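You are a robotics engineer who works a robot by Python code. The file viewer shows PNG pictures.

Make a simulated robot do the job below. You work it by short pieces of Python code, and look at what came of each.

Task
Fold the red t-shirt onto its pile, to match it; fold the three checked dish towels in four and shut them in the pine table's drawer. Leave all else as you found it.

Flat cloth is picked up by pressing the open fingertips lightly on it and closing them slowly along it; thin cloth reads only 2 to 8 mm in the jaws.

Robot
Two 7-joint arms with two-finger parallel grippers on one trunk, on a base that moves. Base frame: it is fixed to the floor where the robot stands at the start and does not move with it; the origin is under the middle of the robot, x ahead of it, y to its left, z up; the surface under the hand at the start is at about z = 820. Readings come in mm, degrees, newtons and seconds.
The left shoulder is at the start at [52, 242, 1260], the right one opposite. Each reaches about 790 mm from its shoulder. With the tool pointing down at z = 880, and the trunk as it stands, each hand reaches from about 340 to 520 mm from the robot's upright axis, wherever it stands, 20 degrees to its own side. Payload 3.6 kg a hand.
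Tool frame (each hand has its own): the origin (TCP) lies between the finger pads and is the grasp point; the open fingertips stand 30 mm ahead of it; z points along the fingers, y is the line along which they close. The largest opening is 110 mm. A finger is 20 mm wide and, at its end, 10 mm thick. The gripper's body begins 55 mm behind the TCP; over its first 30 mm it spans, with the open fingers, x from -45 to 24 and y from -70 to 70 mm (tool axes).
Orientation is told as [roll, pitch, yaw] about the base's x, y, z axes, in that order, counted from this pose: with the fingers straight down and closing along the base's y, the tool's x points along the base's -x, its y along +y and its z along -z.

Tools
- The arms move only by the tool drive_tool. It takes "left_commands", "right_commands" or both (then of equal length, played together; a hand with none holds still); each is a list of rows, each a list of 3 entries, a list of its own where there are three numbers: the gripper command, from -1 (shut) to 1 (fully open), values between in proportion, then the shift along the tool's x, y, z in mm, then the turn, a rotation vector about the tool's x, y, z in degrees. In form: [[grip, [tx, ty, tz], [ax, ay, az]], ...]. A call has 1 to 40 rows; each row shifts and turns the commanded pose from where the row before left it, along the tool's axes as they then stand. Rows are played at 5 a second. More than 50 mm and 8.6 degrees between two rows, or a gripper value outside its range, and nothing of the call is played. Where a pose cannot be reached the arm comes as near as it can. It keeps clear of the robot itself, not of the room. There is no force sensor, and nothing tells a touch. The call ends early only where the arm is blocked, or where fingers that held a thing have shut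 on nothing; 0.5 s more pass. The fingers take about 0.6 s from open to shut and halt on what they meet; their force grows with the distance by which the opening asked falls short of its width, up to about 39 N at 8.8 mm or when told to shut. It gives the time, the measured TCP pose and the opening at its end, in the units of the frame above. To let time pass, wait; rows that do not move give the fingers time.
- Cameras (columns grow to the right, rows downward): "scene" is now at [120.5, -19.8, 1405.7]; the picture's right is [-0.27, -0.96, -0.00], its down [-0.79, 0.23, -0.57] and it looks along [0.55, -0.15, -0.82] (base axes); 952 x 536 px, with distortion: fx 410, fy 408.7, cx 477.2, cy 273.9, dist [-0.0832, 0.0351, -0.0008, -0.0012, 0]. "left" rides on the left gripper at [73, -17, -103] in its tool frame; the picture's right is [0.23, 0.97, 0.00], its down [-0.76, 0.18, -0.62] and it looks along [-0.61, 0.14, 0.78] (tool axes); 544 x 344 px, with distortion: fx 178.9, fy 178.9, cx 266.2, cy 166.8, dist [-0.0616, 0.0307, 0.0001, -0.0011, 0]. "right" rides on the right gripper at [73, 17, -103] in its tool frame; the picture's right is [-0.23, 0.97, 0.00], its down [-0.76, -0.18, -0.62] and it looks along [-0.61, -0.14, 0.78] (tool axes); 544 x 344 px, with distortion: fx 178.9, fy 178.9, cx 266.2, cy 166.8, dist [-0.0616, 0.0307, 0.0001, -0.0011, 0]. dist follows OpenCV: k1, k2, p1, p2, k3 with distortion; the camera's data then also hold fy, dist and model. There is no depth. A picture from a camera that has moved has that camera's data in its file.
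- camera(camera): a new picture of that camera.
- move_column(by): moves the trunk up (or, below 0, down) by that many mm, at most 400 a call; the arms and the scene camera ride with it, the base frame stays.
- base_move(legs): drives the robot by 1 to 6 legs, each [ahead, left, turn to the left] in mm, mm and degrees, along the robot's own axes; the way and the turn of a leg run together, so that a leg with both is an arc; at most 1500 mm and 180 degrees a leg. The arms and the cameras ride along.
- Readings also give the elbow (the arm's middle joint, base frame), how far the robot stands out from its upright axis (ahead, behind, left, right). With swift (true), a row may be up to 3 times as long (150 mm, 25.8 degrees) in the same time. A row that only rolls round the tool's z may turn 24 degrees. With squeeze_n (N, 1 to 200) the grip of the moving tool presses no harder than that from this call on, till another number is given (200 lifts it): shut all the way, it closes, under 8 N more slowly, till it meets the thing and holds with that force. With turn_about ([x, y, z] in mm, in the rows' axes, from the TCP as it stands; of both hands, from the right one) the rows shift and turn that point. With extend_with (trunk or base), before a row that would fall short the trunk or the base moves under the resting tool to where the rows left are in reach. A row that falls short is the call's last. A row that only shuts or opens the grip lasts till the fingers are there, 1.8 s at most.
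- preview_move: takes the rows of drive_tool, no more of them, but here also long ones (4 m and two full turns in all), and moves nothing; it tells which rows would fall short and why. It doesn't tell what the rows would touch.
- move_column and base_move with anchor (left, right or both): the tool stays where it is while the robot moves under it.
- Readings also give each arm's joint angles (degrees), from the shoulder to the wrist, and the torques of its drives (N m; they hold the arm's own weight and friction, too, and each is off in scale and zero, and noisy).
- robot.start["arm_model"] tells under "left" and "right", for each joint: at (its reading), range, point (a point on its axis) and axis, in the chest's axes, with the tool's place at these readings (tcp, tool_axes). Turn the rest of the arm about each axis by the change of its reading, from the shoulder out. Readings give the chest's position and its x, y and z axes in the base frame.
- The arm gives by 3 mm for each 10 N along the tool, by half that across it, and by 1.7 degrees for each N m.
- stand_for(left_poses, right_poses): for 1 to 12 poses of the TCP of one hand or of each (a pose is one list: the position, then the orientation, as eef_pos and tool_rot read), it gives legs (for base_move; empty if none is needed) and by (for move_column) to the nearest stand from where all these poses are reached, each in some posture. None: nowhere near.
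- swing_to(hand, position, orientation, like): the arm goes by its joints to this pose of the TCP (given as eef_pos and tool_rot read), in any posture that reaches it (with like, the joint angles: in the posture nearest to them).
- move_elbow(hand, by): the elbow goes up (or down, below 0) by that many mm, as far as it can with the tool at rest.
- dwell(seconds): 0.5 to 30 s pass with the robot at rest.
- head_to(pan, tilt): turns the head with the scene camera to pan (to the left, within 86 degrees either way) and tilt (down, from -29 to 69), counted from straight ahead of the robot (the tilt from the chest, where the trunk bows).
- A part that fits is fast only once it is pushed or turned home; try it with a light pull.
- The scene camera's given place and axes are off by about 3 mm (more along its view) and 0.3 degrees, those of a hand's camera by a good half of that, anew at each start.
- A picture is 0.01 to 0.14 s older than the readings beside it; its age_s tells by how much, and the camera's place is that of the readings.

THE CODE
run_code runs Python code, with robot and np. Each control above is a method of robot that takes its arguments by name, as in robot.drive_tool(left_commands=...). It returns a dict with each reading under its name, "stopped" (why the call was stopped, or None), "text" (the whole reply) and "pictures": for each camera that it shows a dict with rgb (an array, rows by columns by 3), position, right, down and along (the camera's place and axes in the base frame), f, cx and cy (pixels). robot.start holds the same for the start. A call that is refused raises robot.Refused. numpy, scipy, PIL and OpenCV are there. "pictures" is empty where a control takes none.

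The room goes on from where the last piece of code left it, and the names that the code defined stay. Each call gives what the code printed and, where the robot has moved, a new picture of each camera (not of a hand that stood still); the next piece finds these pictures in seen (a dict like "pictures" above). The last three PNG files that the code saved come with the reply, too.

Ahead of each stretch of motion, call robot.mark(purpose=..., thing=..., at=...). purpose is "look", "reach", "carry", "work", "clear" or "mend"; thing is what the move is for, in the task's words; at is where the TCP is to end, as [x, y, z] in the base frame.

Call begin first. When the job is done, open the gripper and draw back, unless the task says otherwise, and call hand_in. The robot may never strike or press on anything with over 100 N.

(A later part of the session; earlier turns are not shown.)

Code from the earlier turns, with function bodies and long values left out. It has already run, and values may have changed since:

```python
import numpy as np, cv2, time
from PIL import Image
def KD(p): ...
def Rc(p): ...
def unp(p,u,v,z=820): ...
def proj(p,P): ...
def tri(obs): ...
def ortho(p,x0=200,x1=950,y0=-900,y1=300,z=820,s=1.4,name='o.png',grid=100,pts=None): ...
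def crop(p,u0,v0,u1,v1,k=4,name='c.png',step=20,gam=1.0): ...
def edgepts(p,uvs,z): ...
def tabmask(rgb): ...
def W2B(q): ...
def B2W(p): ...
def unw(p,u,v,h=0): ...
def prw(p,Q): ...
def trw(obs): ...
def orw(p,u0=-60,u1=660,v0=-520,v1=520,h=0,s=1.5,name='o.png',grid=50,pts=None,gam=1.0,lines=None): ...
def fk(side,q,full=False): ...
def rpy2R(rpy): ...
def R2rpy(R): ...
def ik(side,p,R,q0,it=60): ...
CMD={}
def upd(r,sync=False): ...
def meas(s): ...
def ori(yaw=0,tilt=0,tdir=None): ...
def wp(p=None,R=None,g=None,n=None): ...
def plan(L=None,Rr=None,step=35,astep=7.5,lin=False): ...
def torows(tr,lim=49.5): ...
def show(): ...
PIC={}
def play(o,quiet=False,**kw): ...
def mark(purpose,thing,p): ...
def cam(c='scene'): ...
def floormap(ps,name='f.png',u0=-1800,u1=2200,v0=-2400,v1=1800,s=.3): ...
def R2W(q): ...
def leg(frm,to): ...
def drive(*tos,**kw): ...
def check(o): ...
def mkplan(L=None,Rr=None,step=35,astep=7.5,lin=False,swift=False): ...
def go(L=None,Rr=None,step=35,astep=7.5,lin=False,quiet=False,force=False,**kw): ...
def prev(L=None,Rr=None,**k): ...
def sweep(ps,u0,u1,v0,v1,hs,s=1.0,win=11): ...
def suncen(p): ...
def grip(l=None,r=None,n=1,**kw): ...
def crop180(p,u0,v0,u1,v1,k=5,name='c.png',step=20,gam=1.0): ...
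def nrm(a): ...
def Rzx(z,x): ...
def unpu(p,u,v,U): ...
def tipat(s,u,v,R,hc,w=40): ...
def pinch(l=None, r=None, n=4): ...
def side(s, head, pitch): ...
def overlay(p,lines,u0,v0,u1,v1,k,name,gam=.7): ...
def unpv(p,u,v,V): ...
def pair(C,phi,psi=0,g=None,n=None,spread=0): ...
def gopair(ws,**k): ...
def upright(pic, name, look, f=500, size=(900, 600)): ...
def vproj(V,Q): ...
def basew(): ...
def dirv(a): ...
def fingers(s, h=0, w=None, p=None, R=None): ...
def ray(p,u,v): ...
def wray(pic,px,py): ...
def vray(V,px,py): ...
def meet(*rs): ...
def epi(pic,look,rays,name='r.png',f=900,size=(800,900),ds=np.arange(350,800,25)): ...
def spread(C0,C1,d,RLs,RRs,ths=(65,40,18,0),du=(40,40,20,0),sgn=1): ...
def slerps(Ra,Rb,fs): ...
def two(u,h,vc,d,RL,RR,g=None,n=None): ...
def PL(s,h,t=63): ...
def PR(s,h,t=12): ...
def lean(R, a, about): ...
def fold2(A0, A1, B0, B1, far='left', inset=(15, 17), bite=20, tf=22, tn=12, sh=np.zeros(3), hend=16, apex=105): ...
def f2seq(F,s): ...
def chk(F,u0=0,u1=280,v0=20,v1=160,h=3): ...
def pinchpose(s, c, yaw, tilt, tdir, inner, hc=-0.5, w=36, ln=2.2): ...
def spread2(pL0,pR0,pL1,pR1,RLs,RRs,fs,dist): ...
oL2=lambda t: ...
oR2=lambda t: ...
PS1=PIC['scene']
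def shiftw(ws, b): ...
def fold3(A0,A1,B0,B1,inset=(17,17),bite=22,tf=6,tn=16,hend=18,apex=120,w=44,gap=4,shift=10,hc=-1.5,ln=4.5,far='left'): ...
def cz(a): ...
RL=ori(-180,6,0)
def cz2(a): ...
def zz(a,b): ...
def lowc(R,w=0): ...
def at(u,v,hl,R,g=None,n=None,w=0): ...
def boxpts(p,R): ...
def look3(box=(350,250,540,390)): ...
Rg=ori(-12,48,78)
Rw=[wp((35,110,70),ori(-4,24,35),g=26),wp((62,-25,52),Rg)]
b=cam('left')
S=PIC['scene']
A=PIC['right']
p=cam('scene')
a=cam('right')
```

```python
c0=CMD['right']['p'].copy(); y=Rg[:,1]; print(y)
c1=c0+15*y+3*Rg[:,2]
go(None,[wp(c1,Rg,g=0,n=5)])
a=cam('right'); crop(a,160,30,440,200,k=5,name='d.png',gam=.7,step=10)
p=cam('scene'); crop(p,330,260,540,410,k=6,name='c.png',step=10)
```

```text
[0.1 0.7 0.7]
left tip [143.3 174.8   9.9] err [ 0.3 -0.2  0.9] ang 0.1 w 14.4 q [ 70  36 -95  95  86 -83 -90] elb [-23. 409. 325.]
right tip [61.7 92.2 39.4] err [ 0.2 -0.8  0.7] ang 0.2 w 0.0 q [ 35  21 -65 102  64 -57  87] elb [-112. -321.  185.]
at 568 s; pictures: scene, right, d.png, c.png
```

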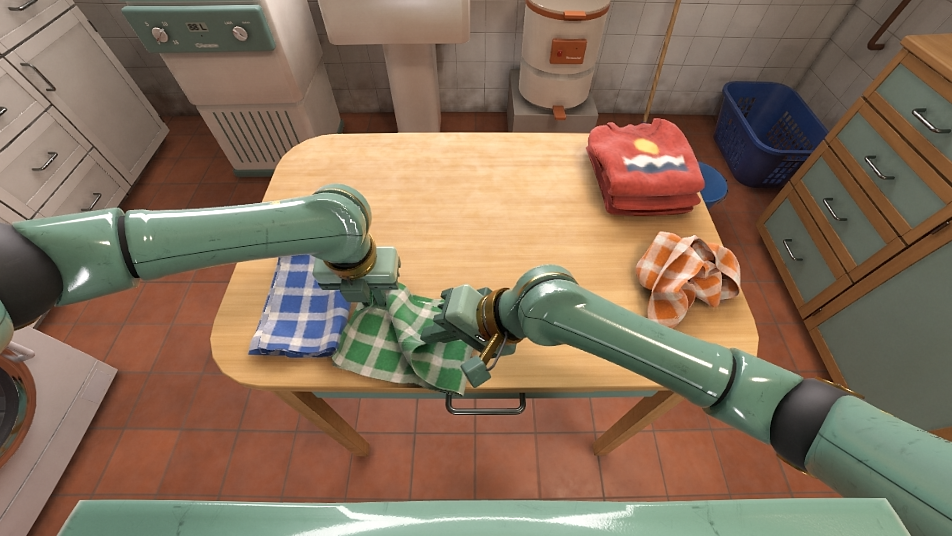

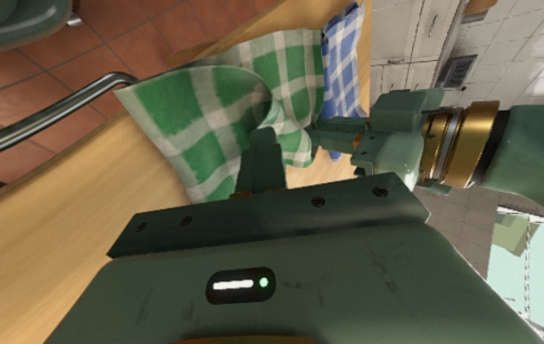

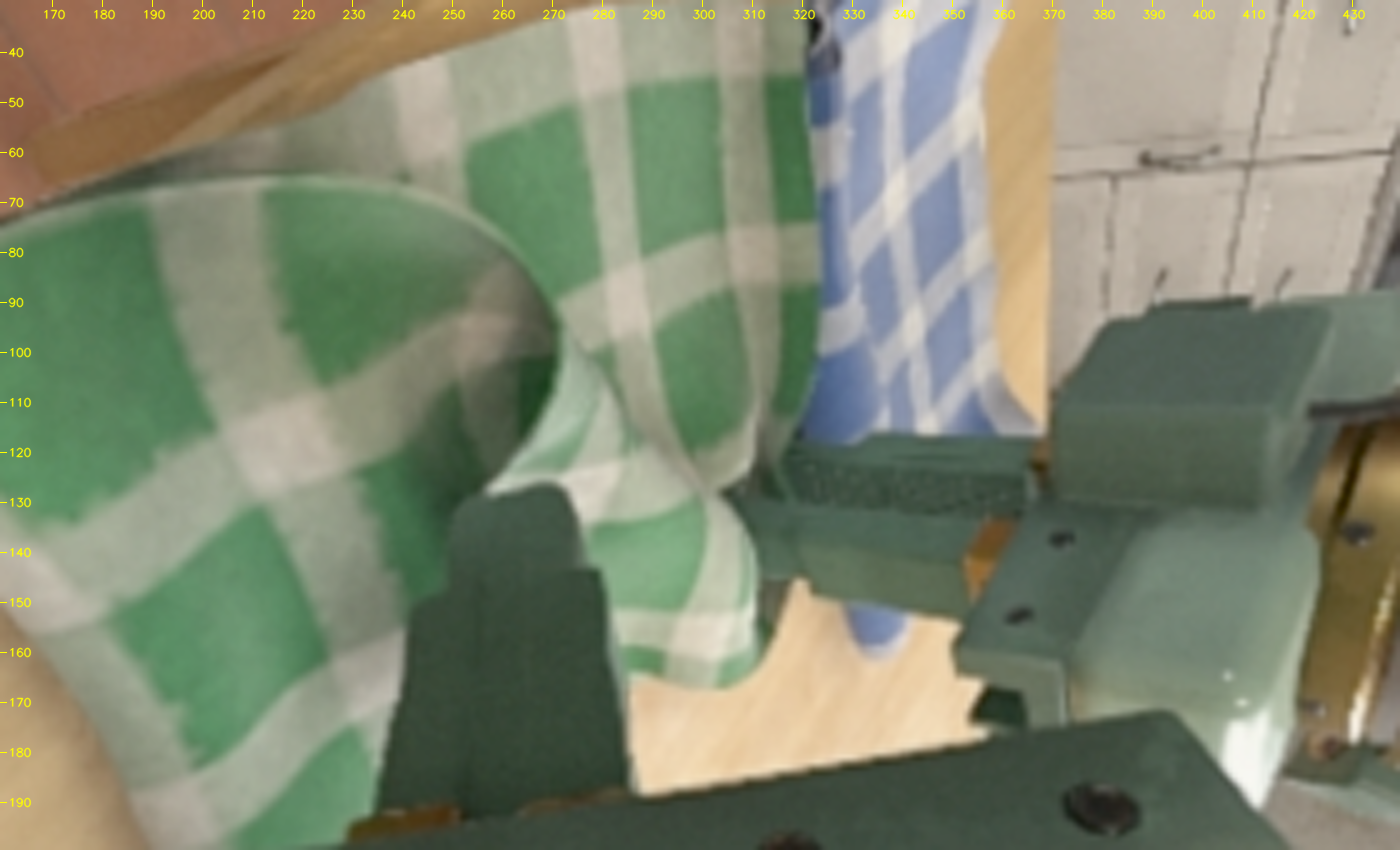

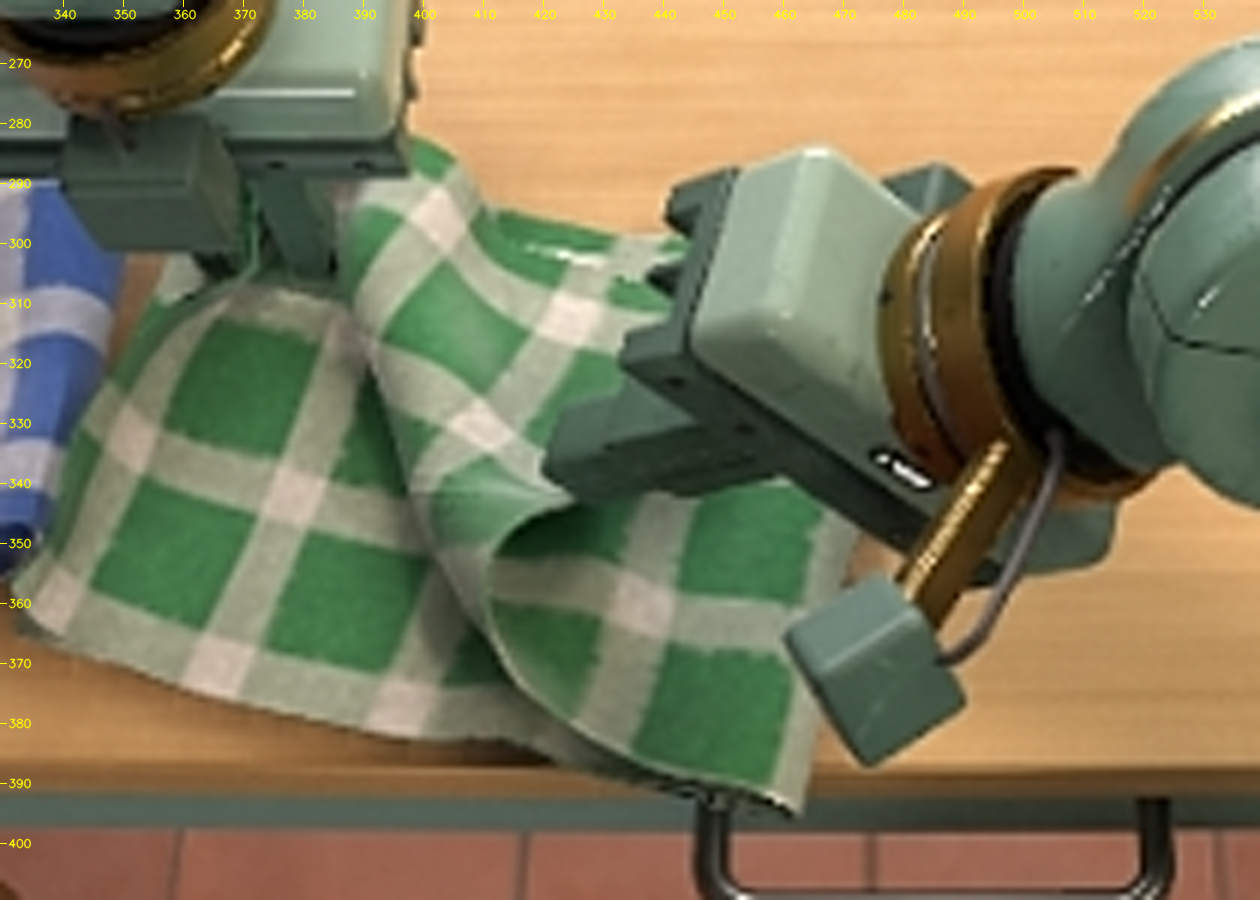

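```python
Rh=ori(-12,38,52)
Rw=[wp((48,70,42),ori(-12,43,65)),wp((38,72,25),Rh),wp((40,105,24)),wp((43,140,25))]
for r in Rw+[wp((48,195,24))]:
    A_=boxpts(CMD['left']['p'],RL);B_=boxpts(r['p'],Rh); print(np.linalg.norm(A_[:,None]-B_[None],axis=2).min().round(),end=' ')
go(None,Rw,step=16)
a=cam('right'); crop(a,160,30,440,200,k=5,name='d.png',gam=.7,step=10)
p=cam('scene'); crop(p,310,260,520,410,k=6,name='c.png',step=10)
b=cam('left'); crop(b,220,80,460,240,k=4,name='e.png',gam=1.2,step=10)
```

```text
56.0 50.0 36.0 32.0 27.0 left tip [143.2 175.    9.8] err [0.2 0.  0.8] ang 0.1 w 14.4 q [ 70  36 -95  95  86 -83 -90] elb [-23. 408. 325.]
right tip [ 43.  139.6  25.7] err [ 0.  -0.4  0.7] ang 0.2 w 0.0 q [ 29   6 -70 102  34 -80 110] elb [-133. -239.  159.]
at 571 s; pictures: scene, right, d.png, c.png, e.png
```

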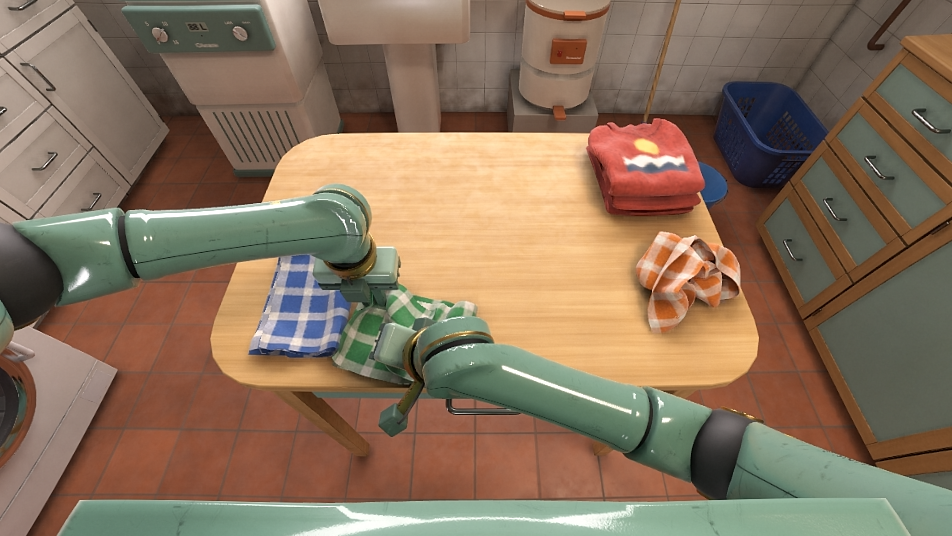

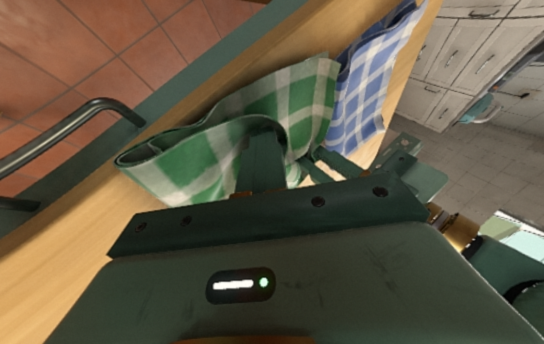

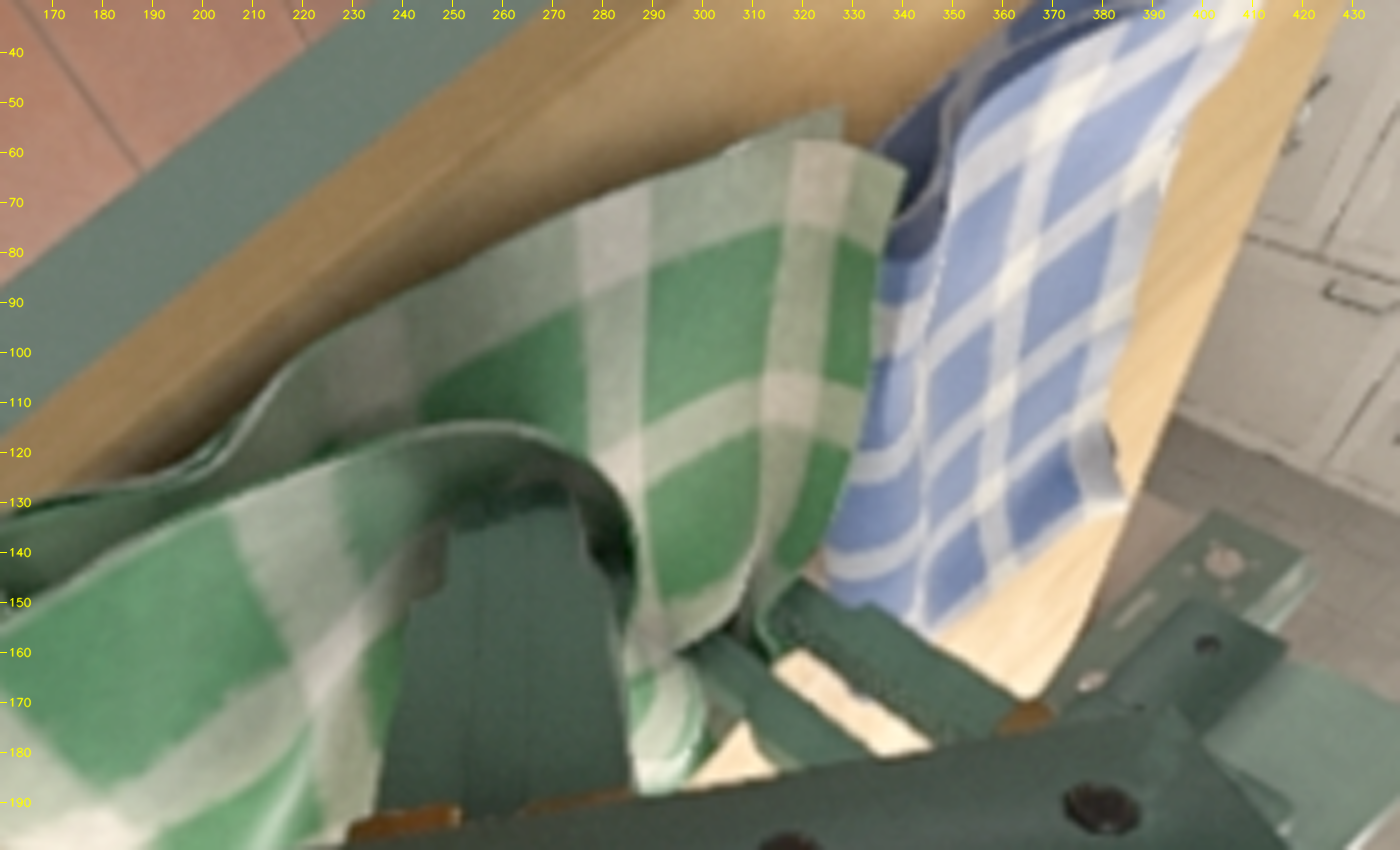

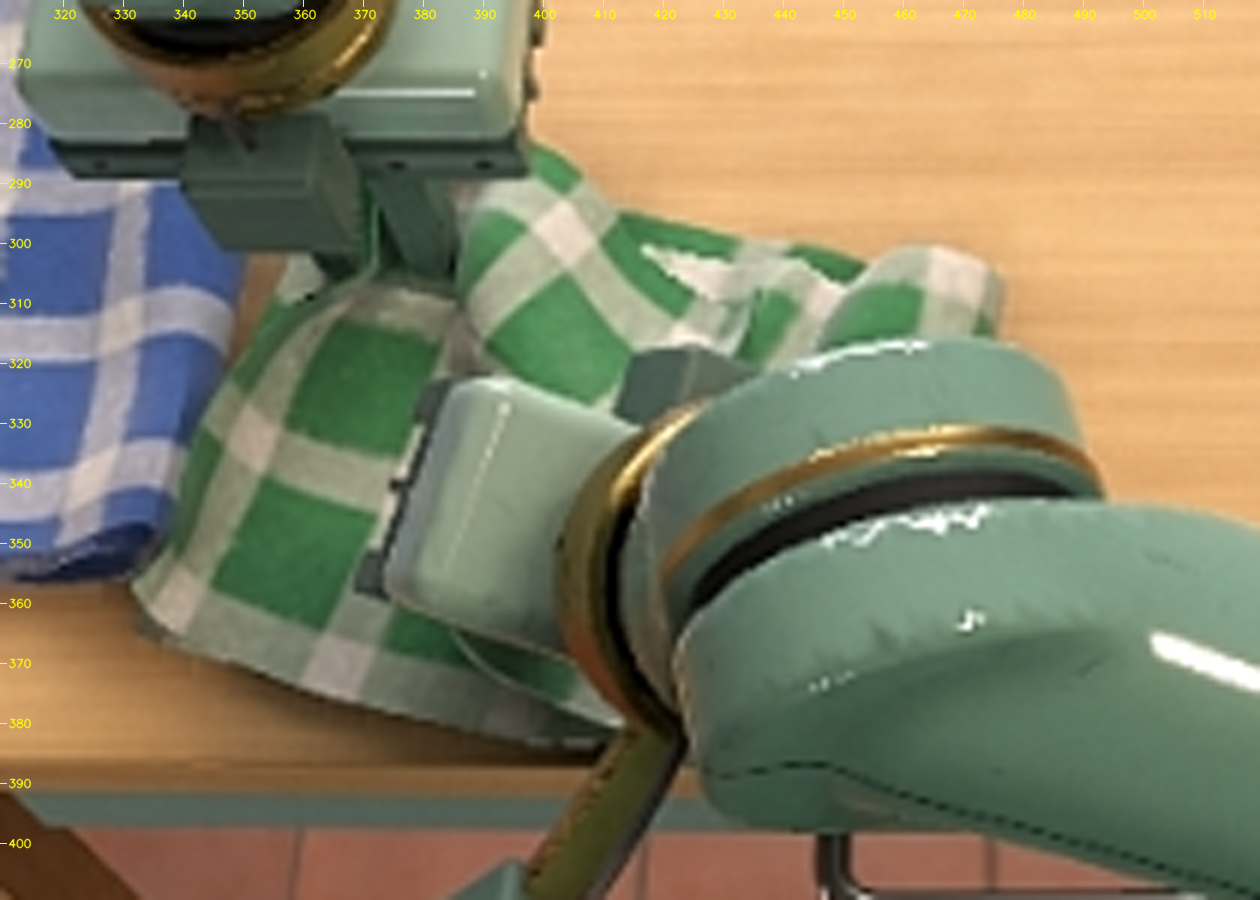

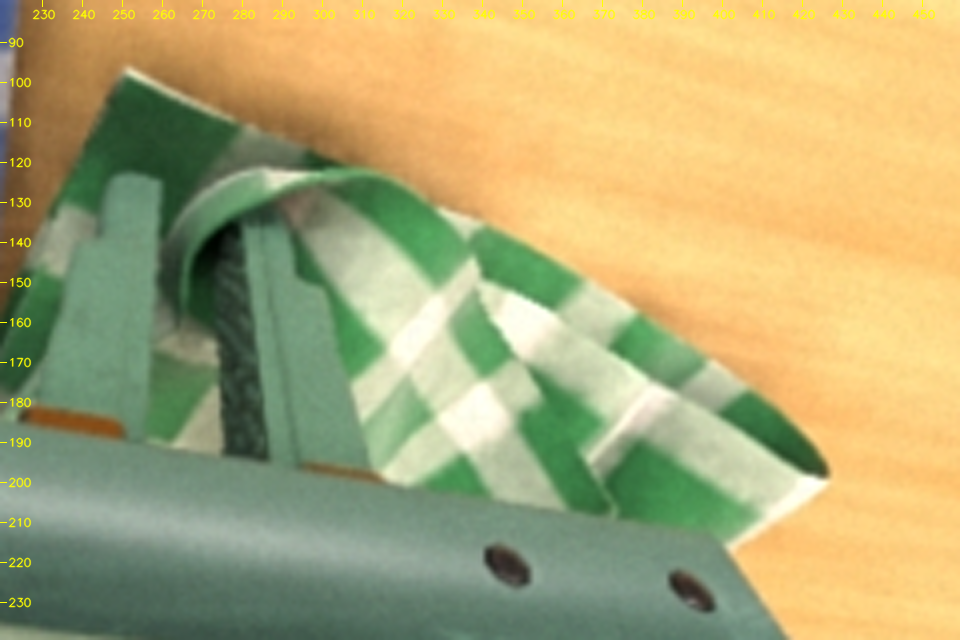

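```python
Rh2=ori(-5,52,45)
Rw=[wp((60,132,29),ori(-10,44,50)),wp((84,122,38),Rh2),wp((100,112,52))]
for r in Rw:
    A_=boxpts(CMD['left']['p'],RL);B_=boxpts(r['p'],Rh2); print(np.linalg.norm(A_[:,None]-B_[None],axis=2).min().round(),B_[:,2].min().round(),end=' | ')
go(None,Rw,step=14)
a=cam('right'); crop(a,160,30,440,200,k=5,name='d.png',gam=.7,step=10)
p=cam('scene'); crop(p,310,260,520,410,k=6,name='c.png',step=10)
b=cam('left'); crop(b,220,80,460,240,k=4,name='e.png',gam=1.2,step=10)
```

```text
42.0 27.0 | 27.0 36.0 | 33.0 50.0 | left tip [143.4 174.8   9.9] err [ 0.4 -0.2  0.9] ang 0.1 w 14.4 q [ 70  36 -95  95  86 -83 -90] elb [-23. 408. 325.]
right tip [100.1 111.5  52.8] err [ 0.1 -0.5  0.8] ang 0.3 w 0.0 q [ 33  14 -71 104  20 -63 103] elb [-120. -283.  171.]
at 572 s; pictures: scene, right, d.png, c.png, e.png
```

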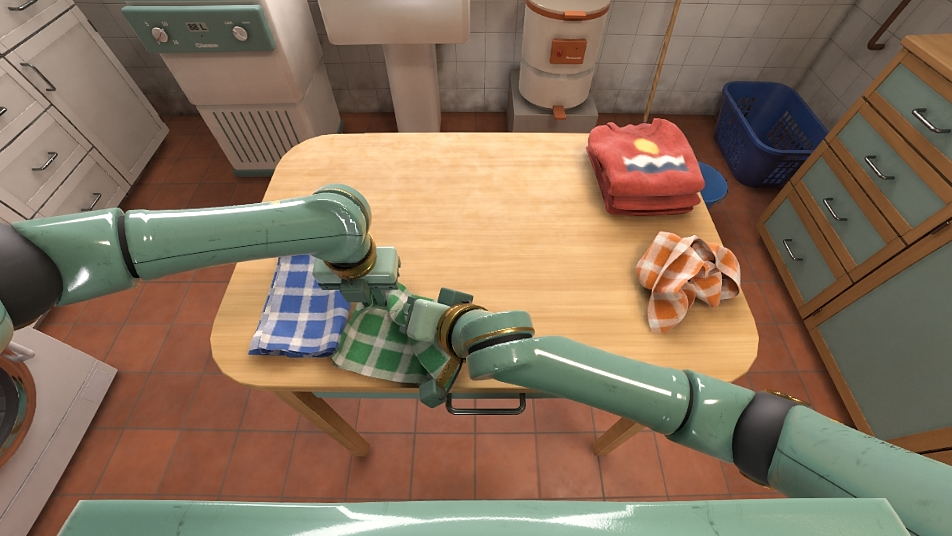

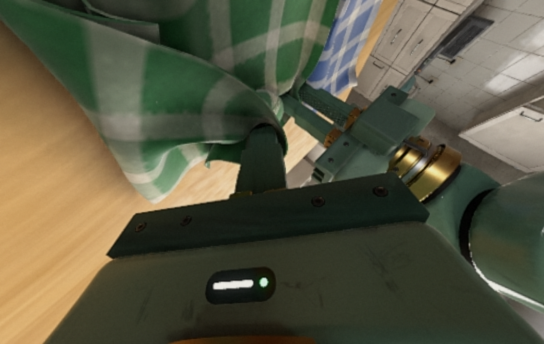

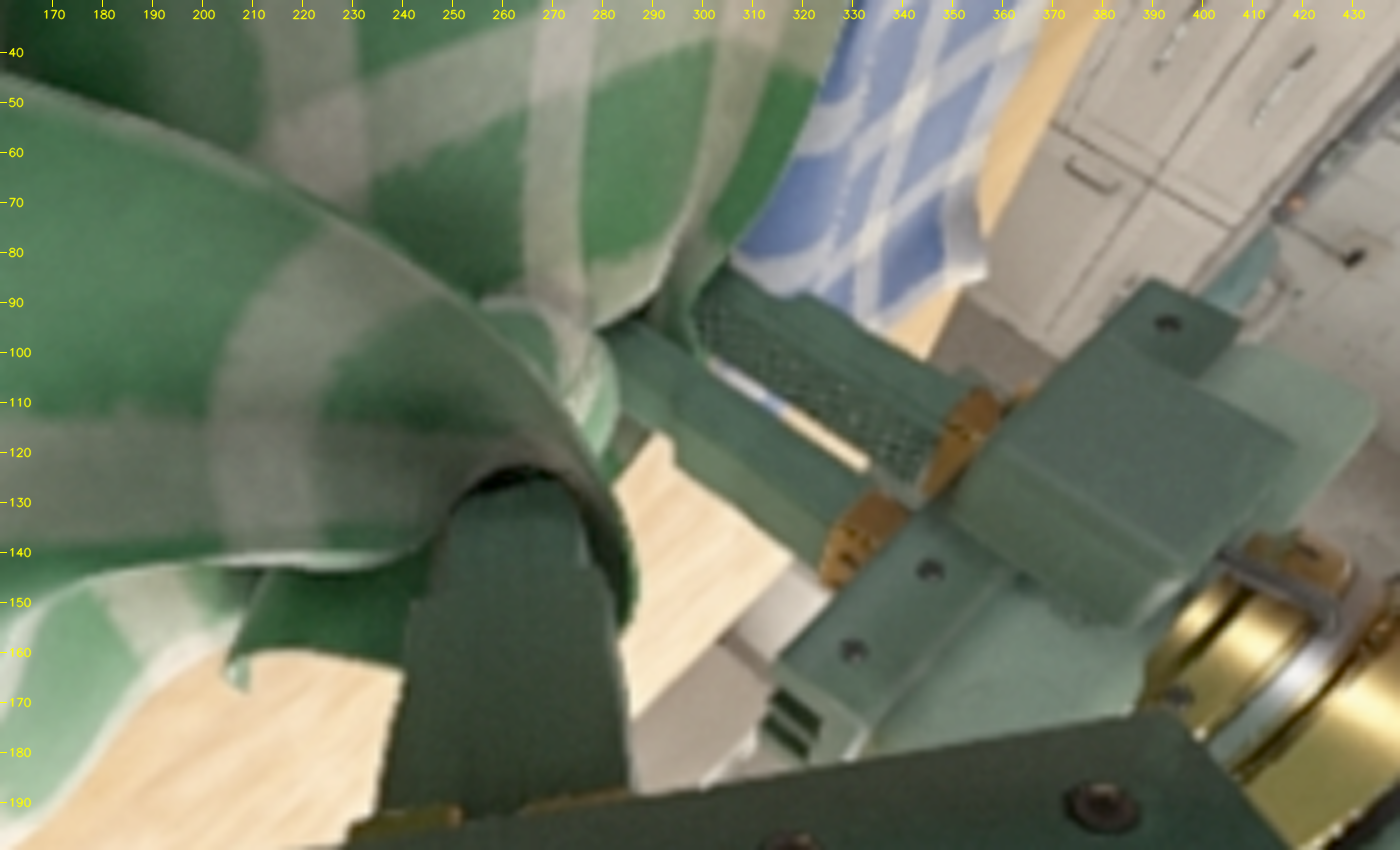

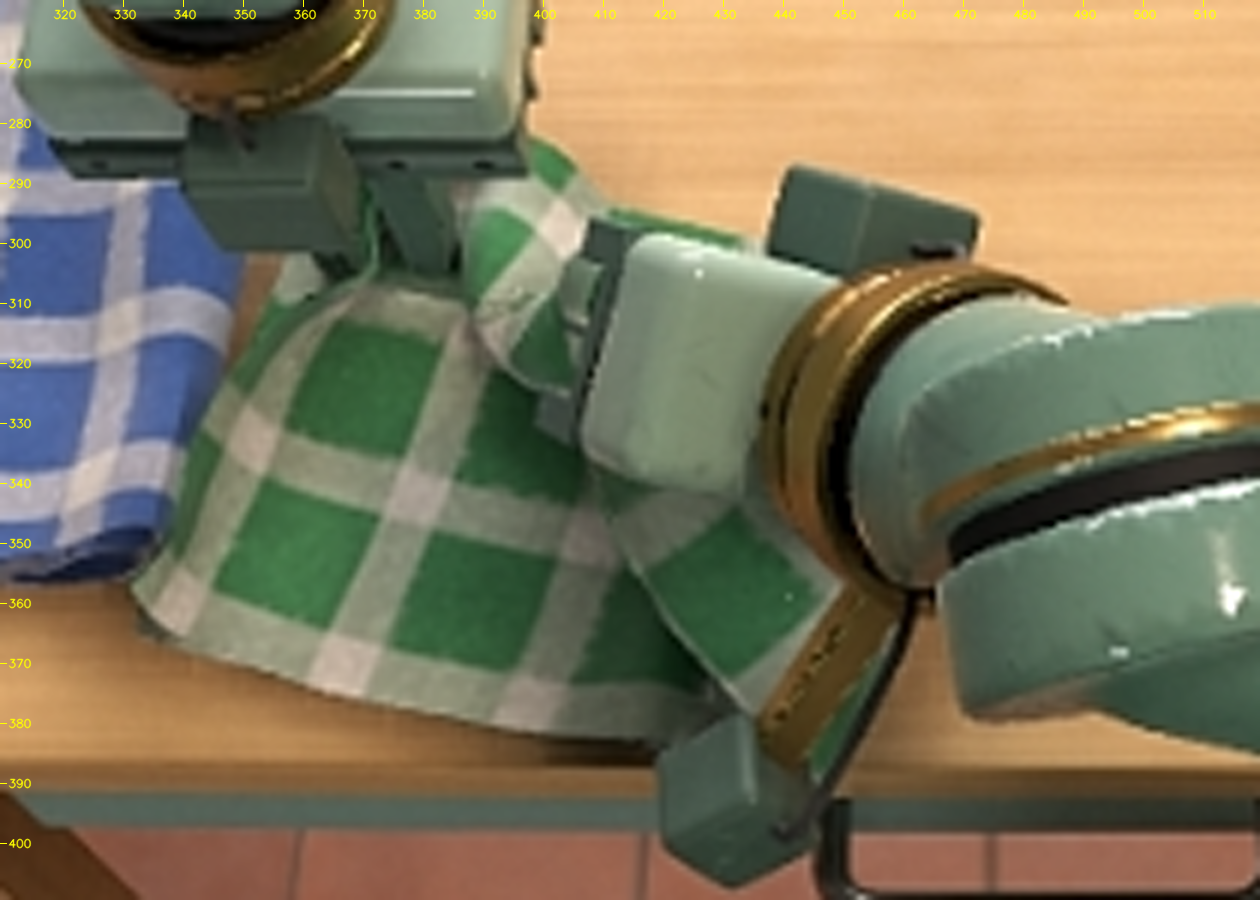

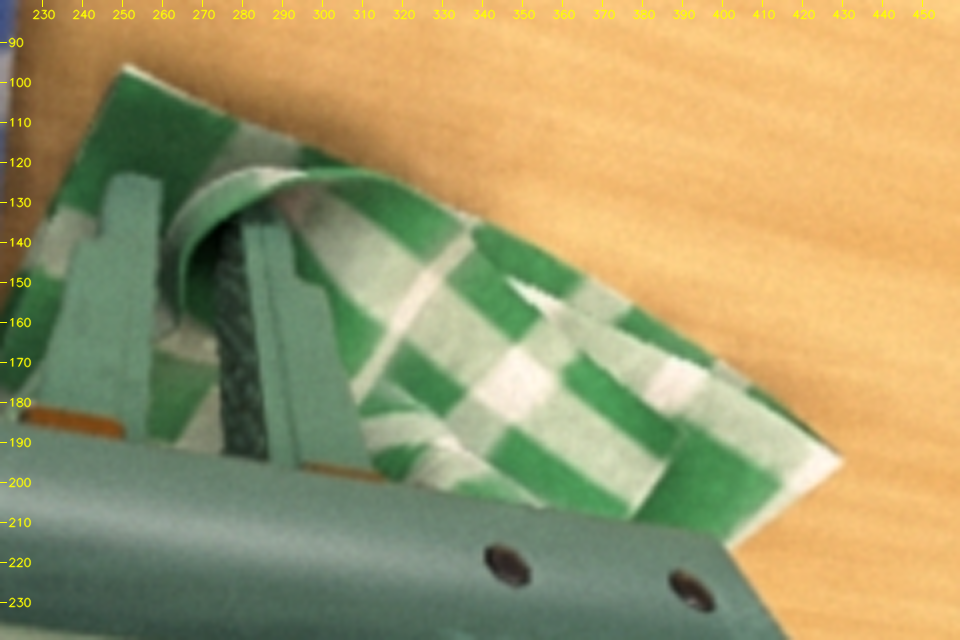

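```python
mark('clear','green checked dish towel',(20,-40,90))
Rw=[wp((78,120,37),ori(-8,46,48)),wp((48,120,27),Rh),wp((36,100,26)),wp((24,66,42)),wp((20,-20,90),ori(-5,30,30))]
go(None,Rw,step=20,quiet=True)
go([wp((143,173,22),RL,g=20),wp((143,172,60)),wp((120,260,130),ori(-140,15,0))],None,step=30)
p=cam('scene'); Image.fromarray(p['rgb']).save('s.png'); crop(p,300,250,520,410,k=6,name='c.png',step=10)
```

```text
left tip [120.3 259.9 130.9] err [ 0.3 -0.1  0.9] ang 0.1 w 20.4 q [ 80  59 -92 122  88 -90 -47] elb [-87. 503. 392.]
right tip [ 20.3 -20.5  91.1] err [ 0.3 -0.5  1.1] ang 0.2 w 0.0 q [  30   24  -65  132   53 -118  119] elb [-138. -337.  177.]
at 578 s; pictures: scene, right, left, s.png, c.png
```

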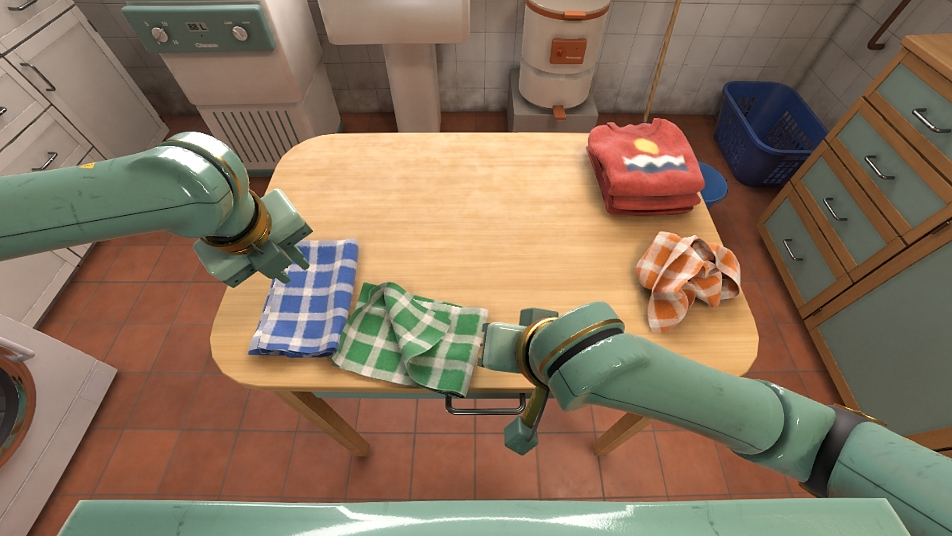

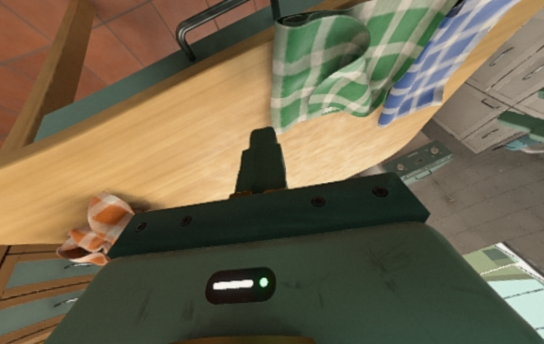

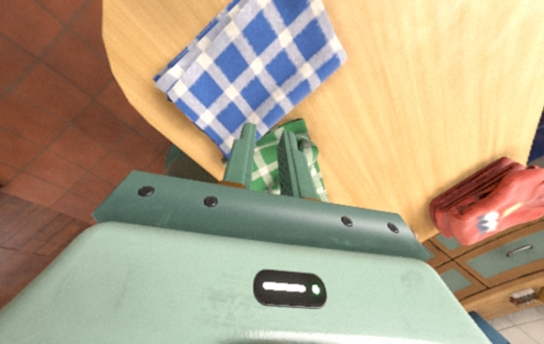

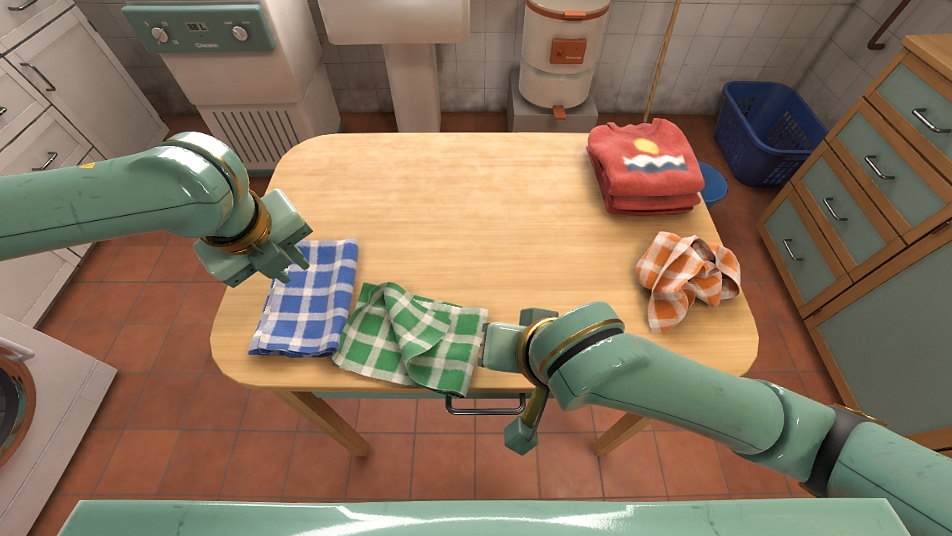

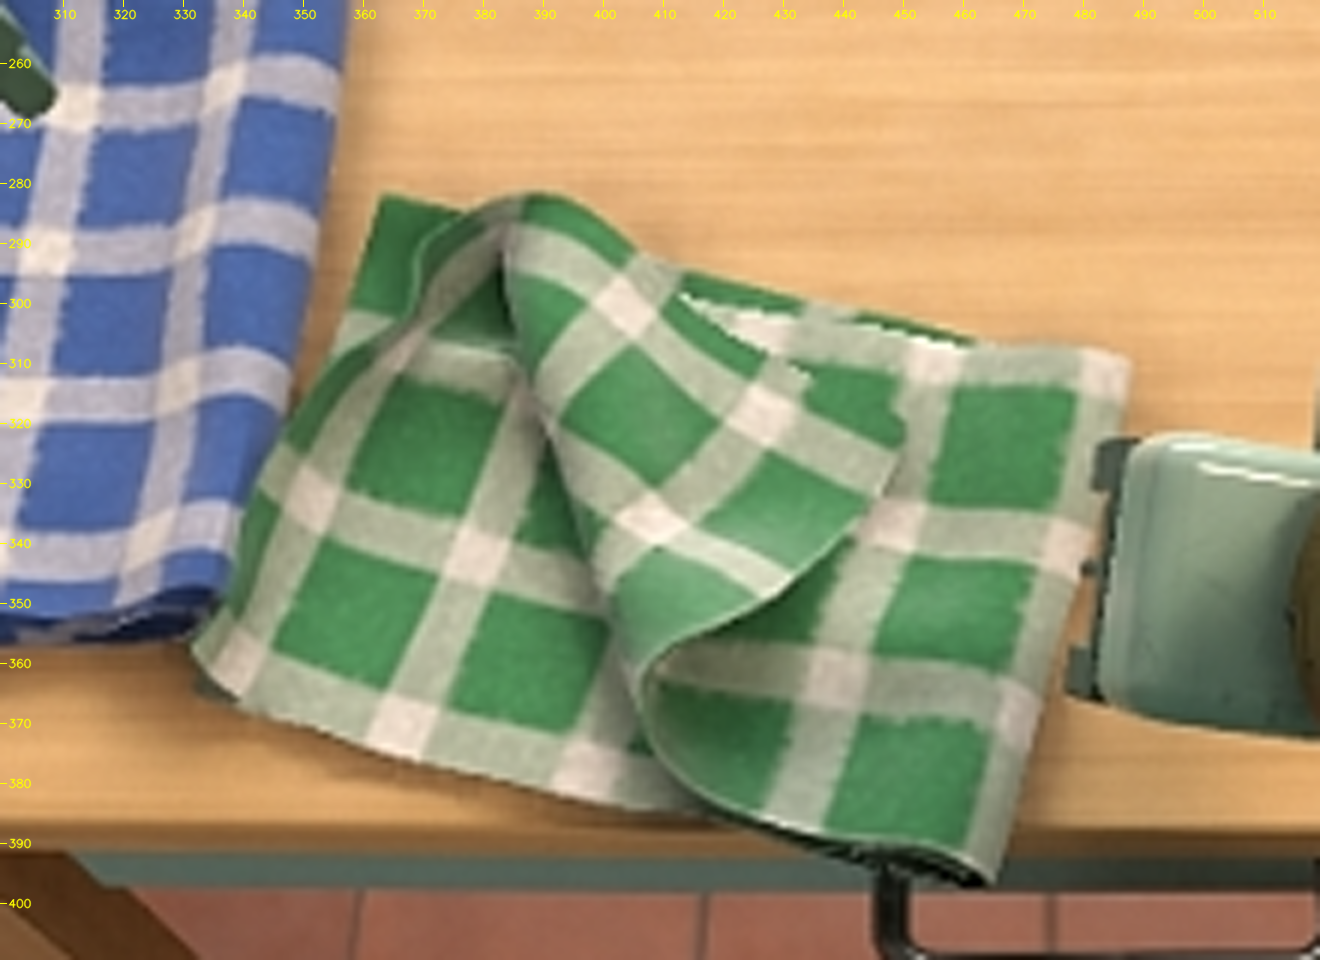

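```python
crop(p,625,220,755,345,k=8,name='d.png',step=10)
PS2=p
upright(PIC['right'],'e.png',(170,-350,30),f=1300,size=(900,700));
```

```text
at 578 s; pictures: d.png, e.png
```

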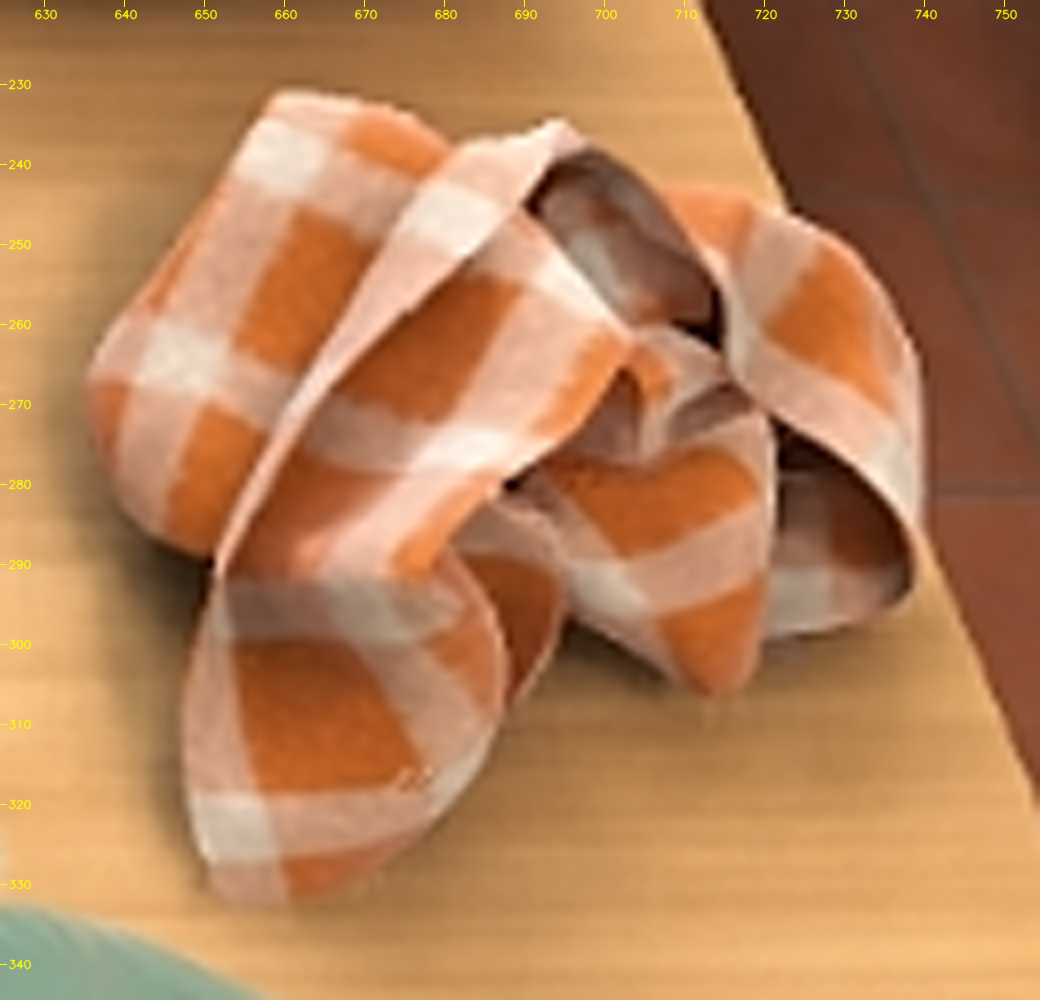

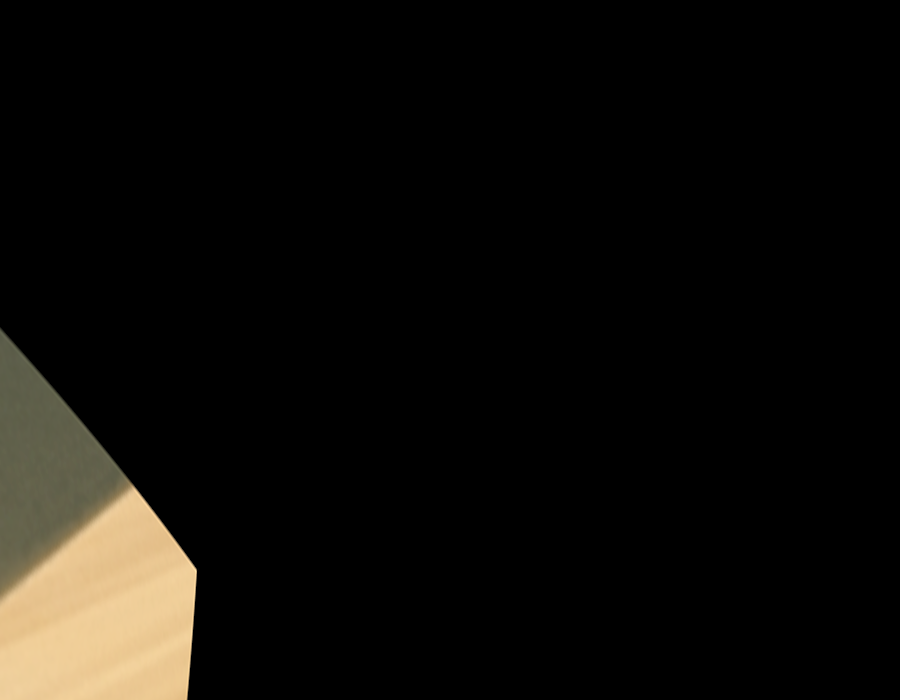

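```python
mark('reach','orange checked dish towel',(110,-250,110))
drive((-385,-200,0))
PS3=cam('scene')
go([wp((60,60,200),ori(-110,30,-20),g=40)],[wp((95,-245,125),ori(0,15,0),g=30)],step=35)
PR3=cam('right')
crop(PS3,500,190,650,320,k=8,name='d.png',step=10)
Image.fromarray(cv2.resize(PR3['rgb'][::-1,::-1],None,fx=2.5,fy=2.5,interpolation=cv2.INTER_CUBIC)).save('e.png')
```

```text
base [-388.4 -204.7    0.2] None [470.0, 310.0, 560.0, 420.0]
left tip [ 59.8  60.7 200.1] err [-0.2  0.7  0.1] ang 0.3 w 40.4 q [ 80  73 -84 131  82 -75 -25] elb [-220.  329.  412.]
right tip [  95.4 -244.6  125.5] err [0.4 0.4 0.5] ang 0.3 w 30.0 q [  53   12  -57   99   85 -135  112] elb [ -92. -485.  243.]
at 582 s; pictures: scene, right, left, d.png, e.png
```

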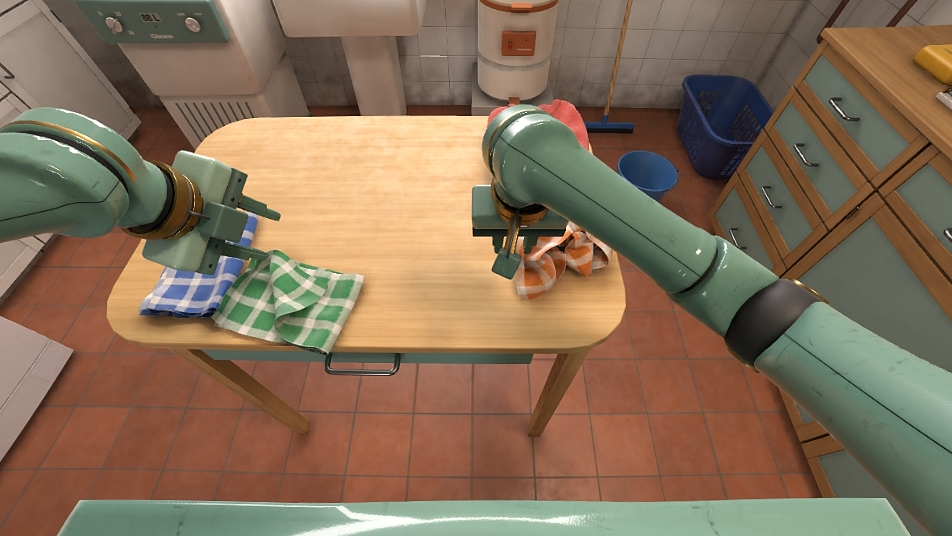

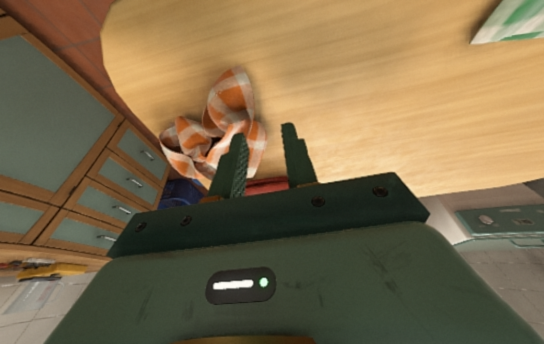

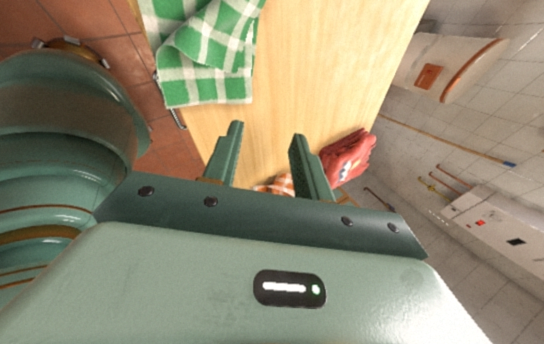

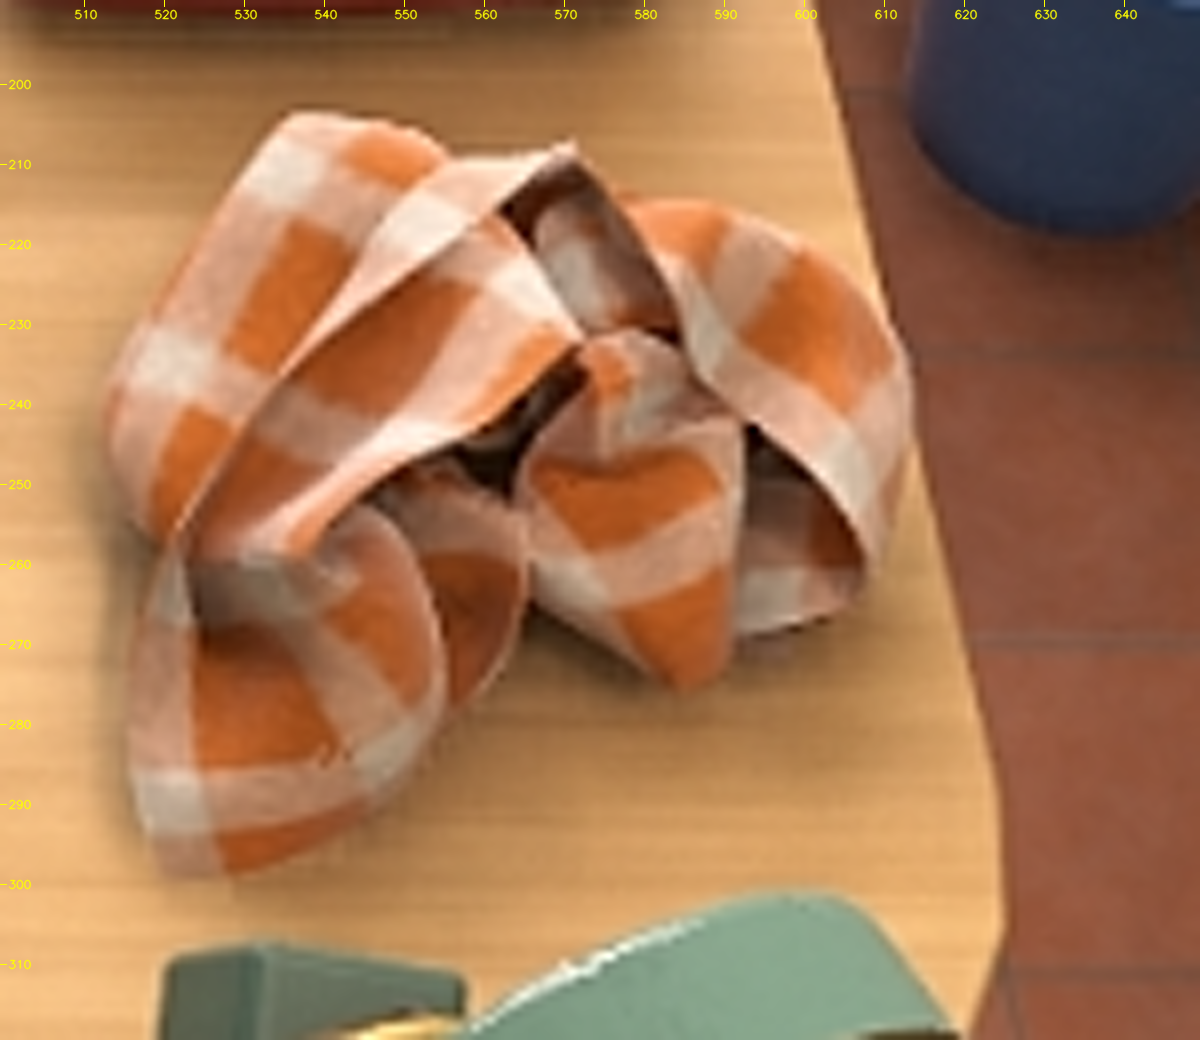

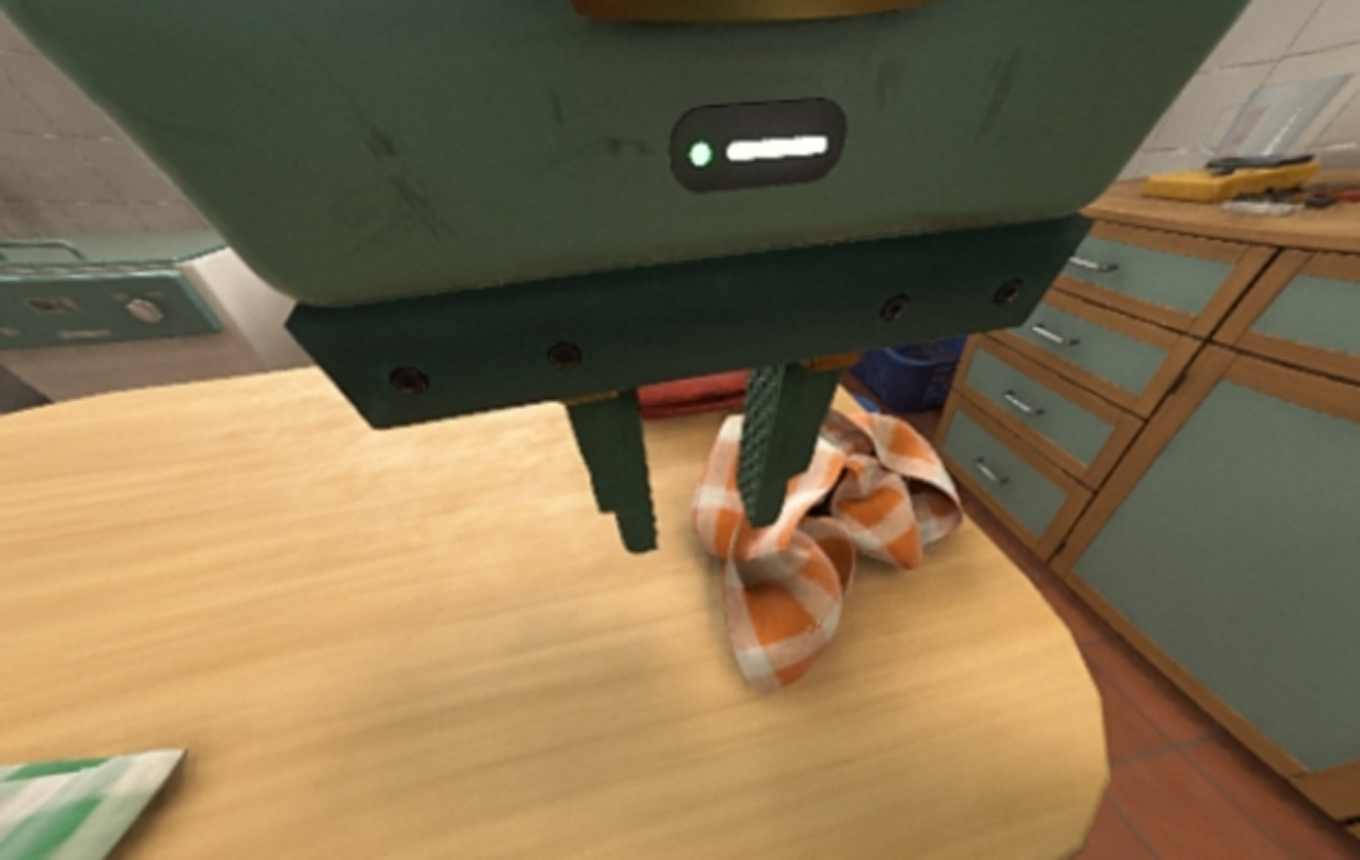

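```python
for a,b,c in(((665.5,286.5),(648.5,322),(516.5,289)),((668.5,261),(651.5,294),(520.5,262)),((679,238),(661.5,271),(533,237)),((700,221),(683,252),(554,220)),((686,262),(669,295),(533,262)),((699,242),(684,276),(549,244)),((664,234),(647,265),(521,235))):
    print(meet(wray(PS1,*a),wray(PS2,*b),wray(PS3,*c)))
```

```text
(array([ 100.1, -267.7,    4.2]), array([2.1, 0.9, 1.2]))
(array([ 140. , -274.9,   24.9]), array([1.1, 0.7, 0.4]))
(array([ 176.7, -296. ,   42.2]), array([1.2, 3.7, 2.5]))
(array([ 200. , -331.7,   61.1]), array([1.3, 2.8, 1.5]))
(array([ 125.3, -292.8,   44.5]), array([0.4, 0.4, 0.1]))
(array([ 154.7, -319.7,   56.8]), array([2.8, 1.6, 1.2]))
(array([ 193.7, -278.1,   31.3]), array([1.7, 1.2, 0.6]))
at 582 s; pictures: none, as the robot has not moved
```

```python
def cr(p,box,k=12):
    crop(p,*box,k=k,name='t.png',step=5); return np.array(Image.open('t.png'))
Image.fromarray(np.hstack([cr(PS1,(672,200,722,250)),cr(PS2,(656,228,706,278)),cr(PS3,(528,200,578,250))])).save('d.png')
```

```text
at 582 s; pictures: t.png, d.png
```

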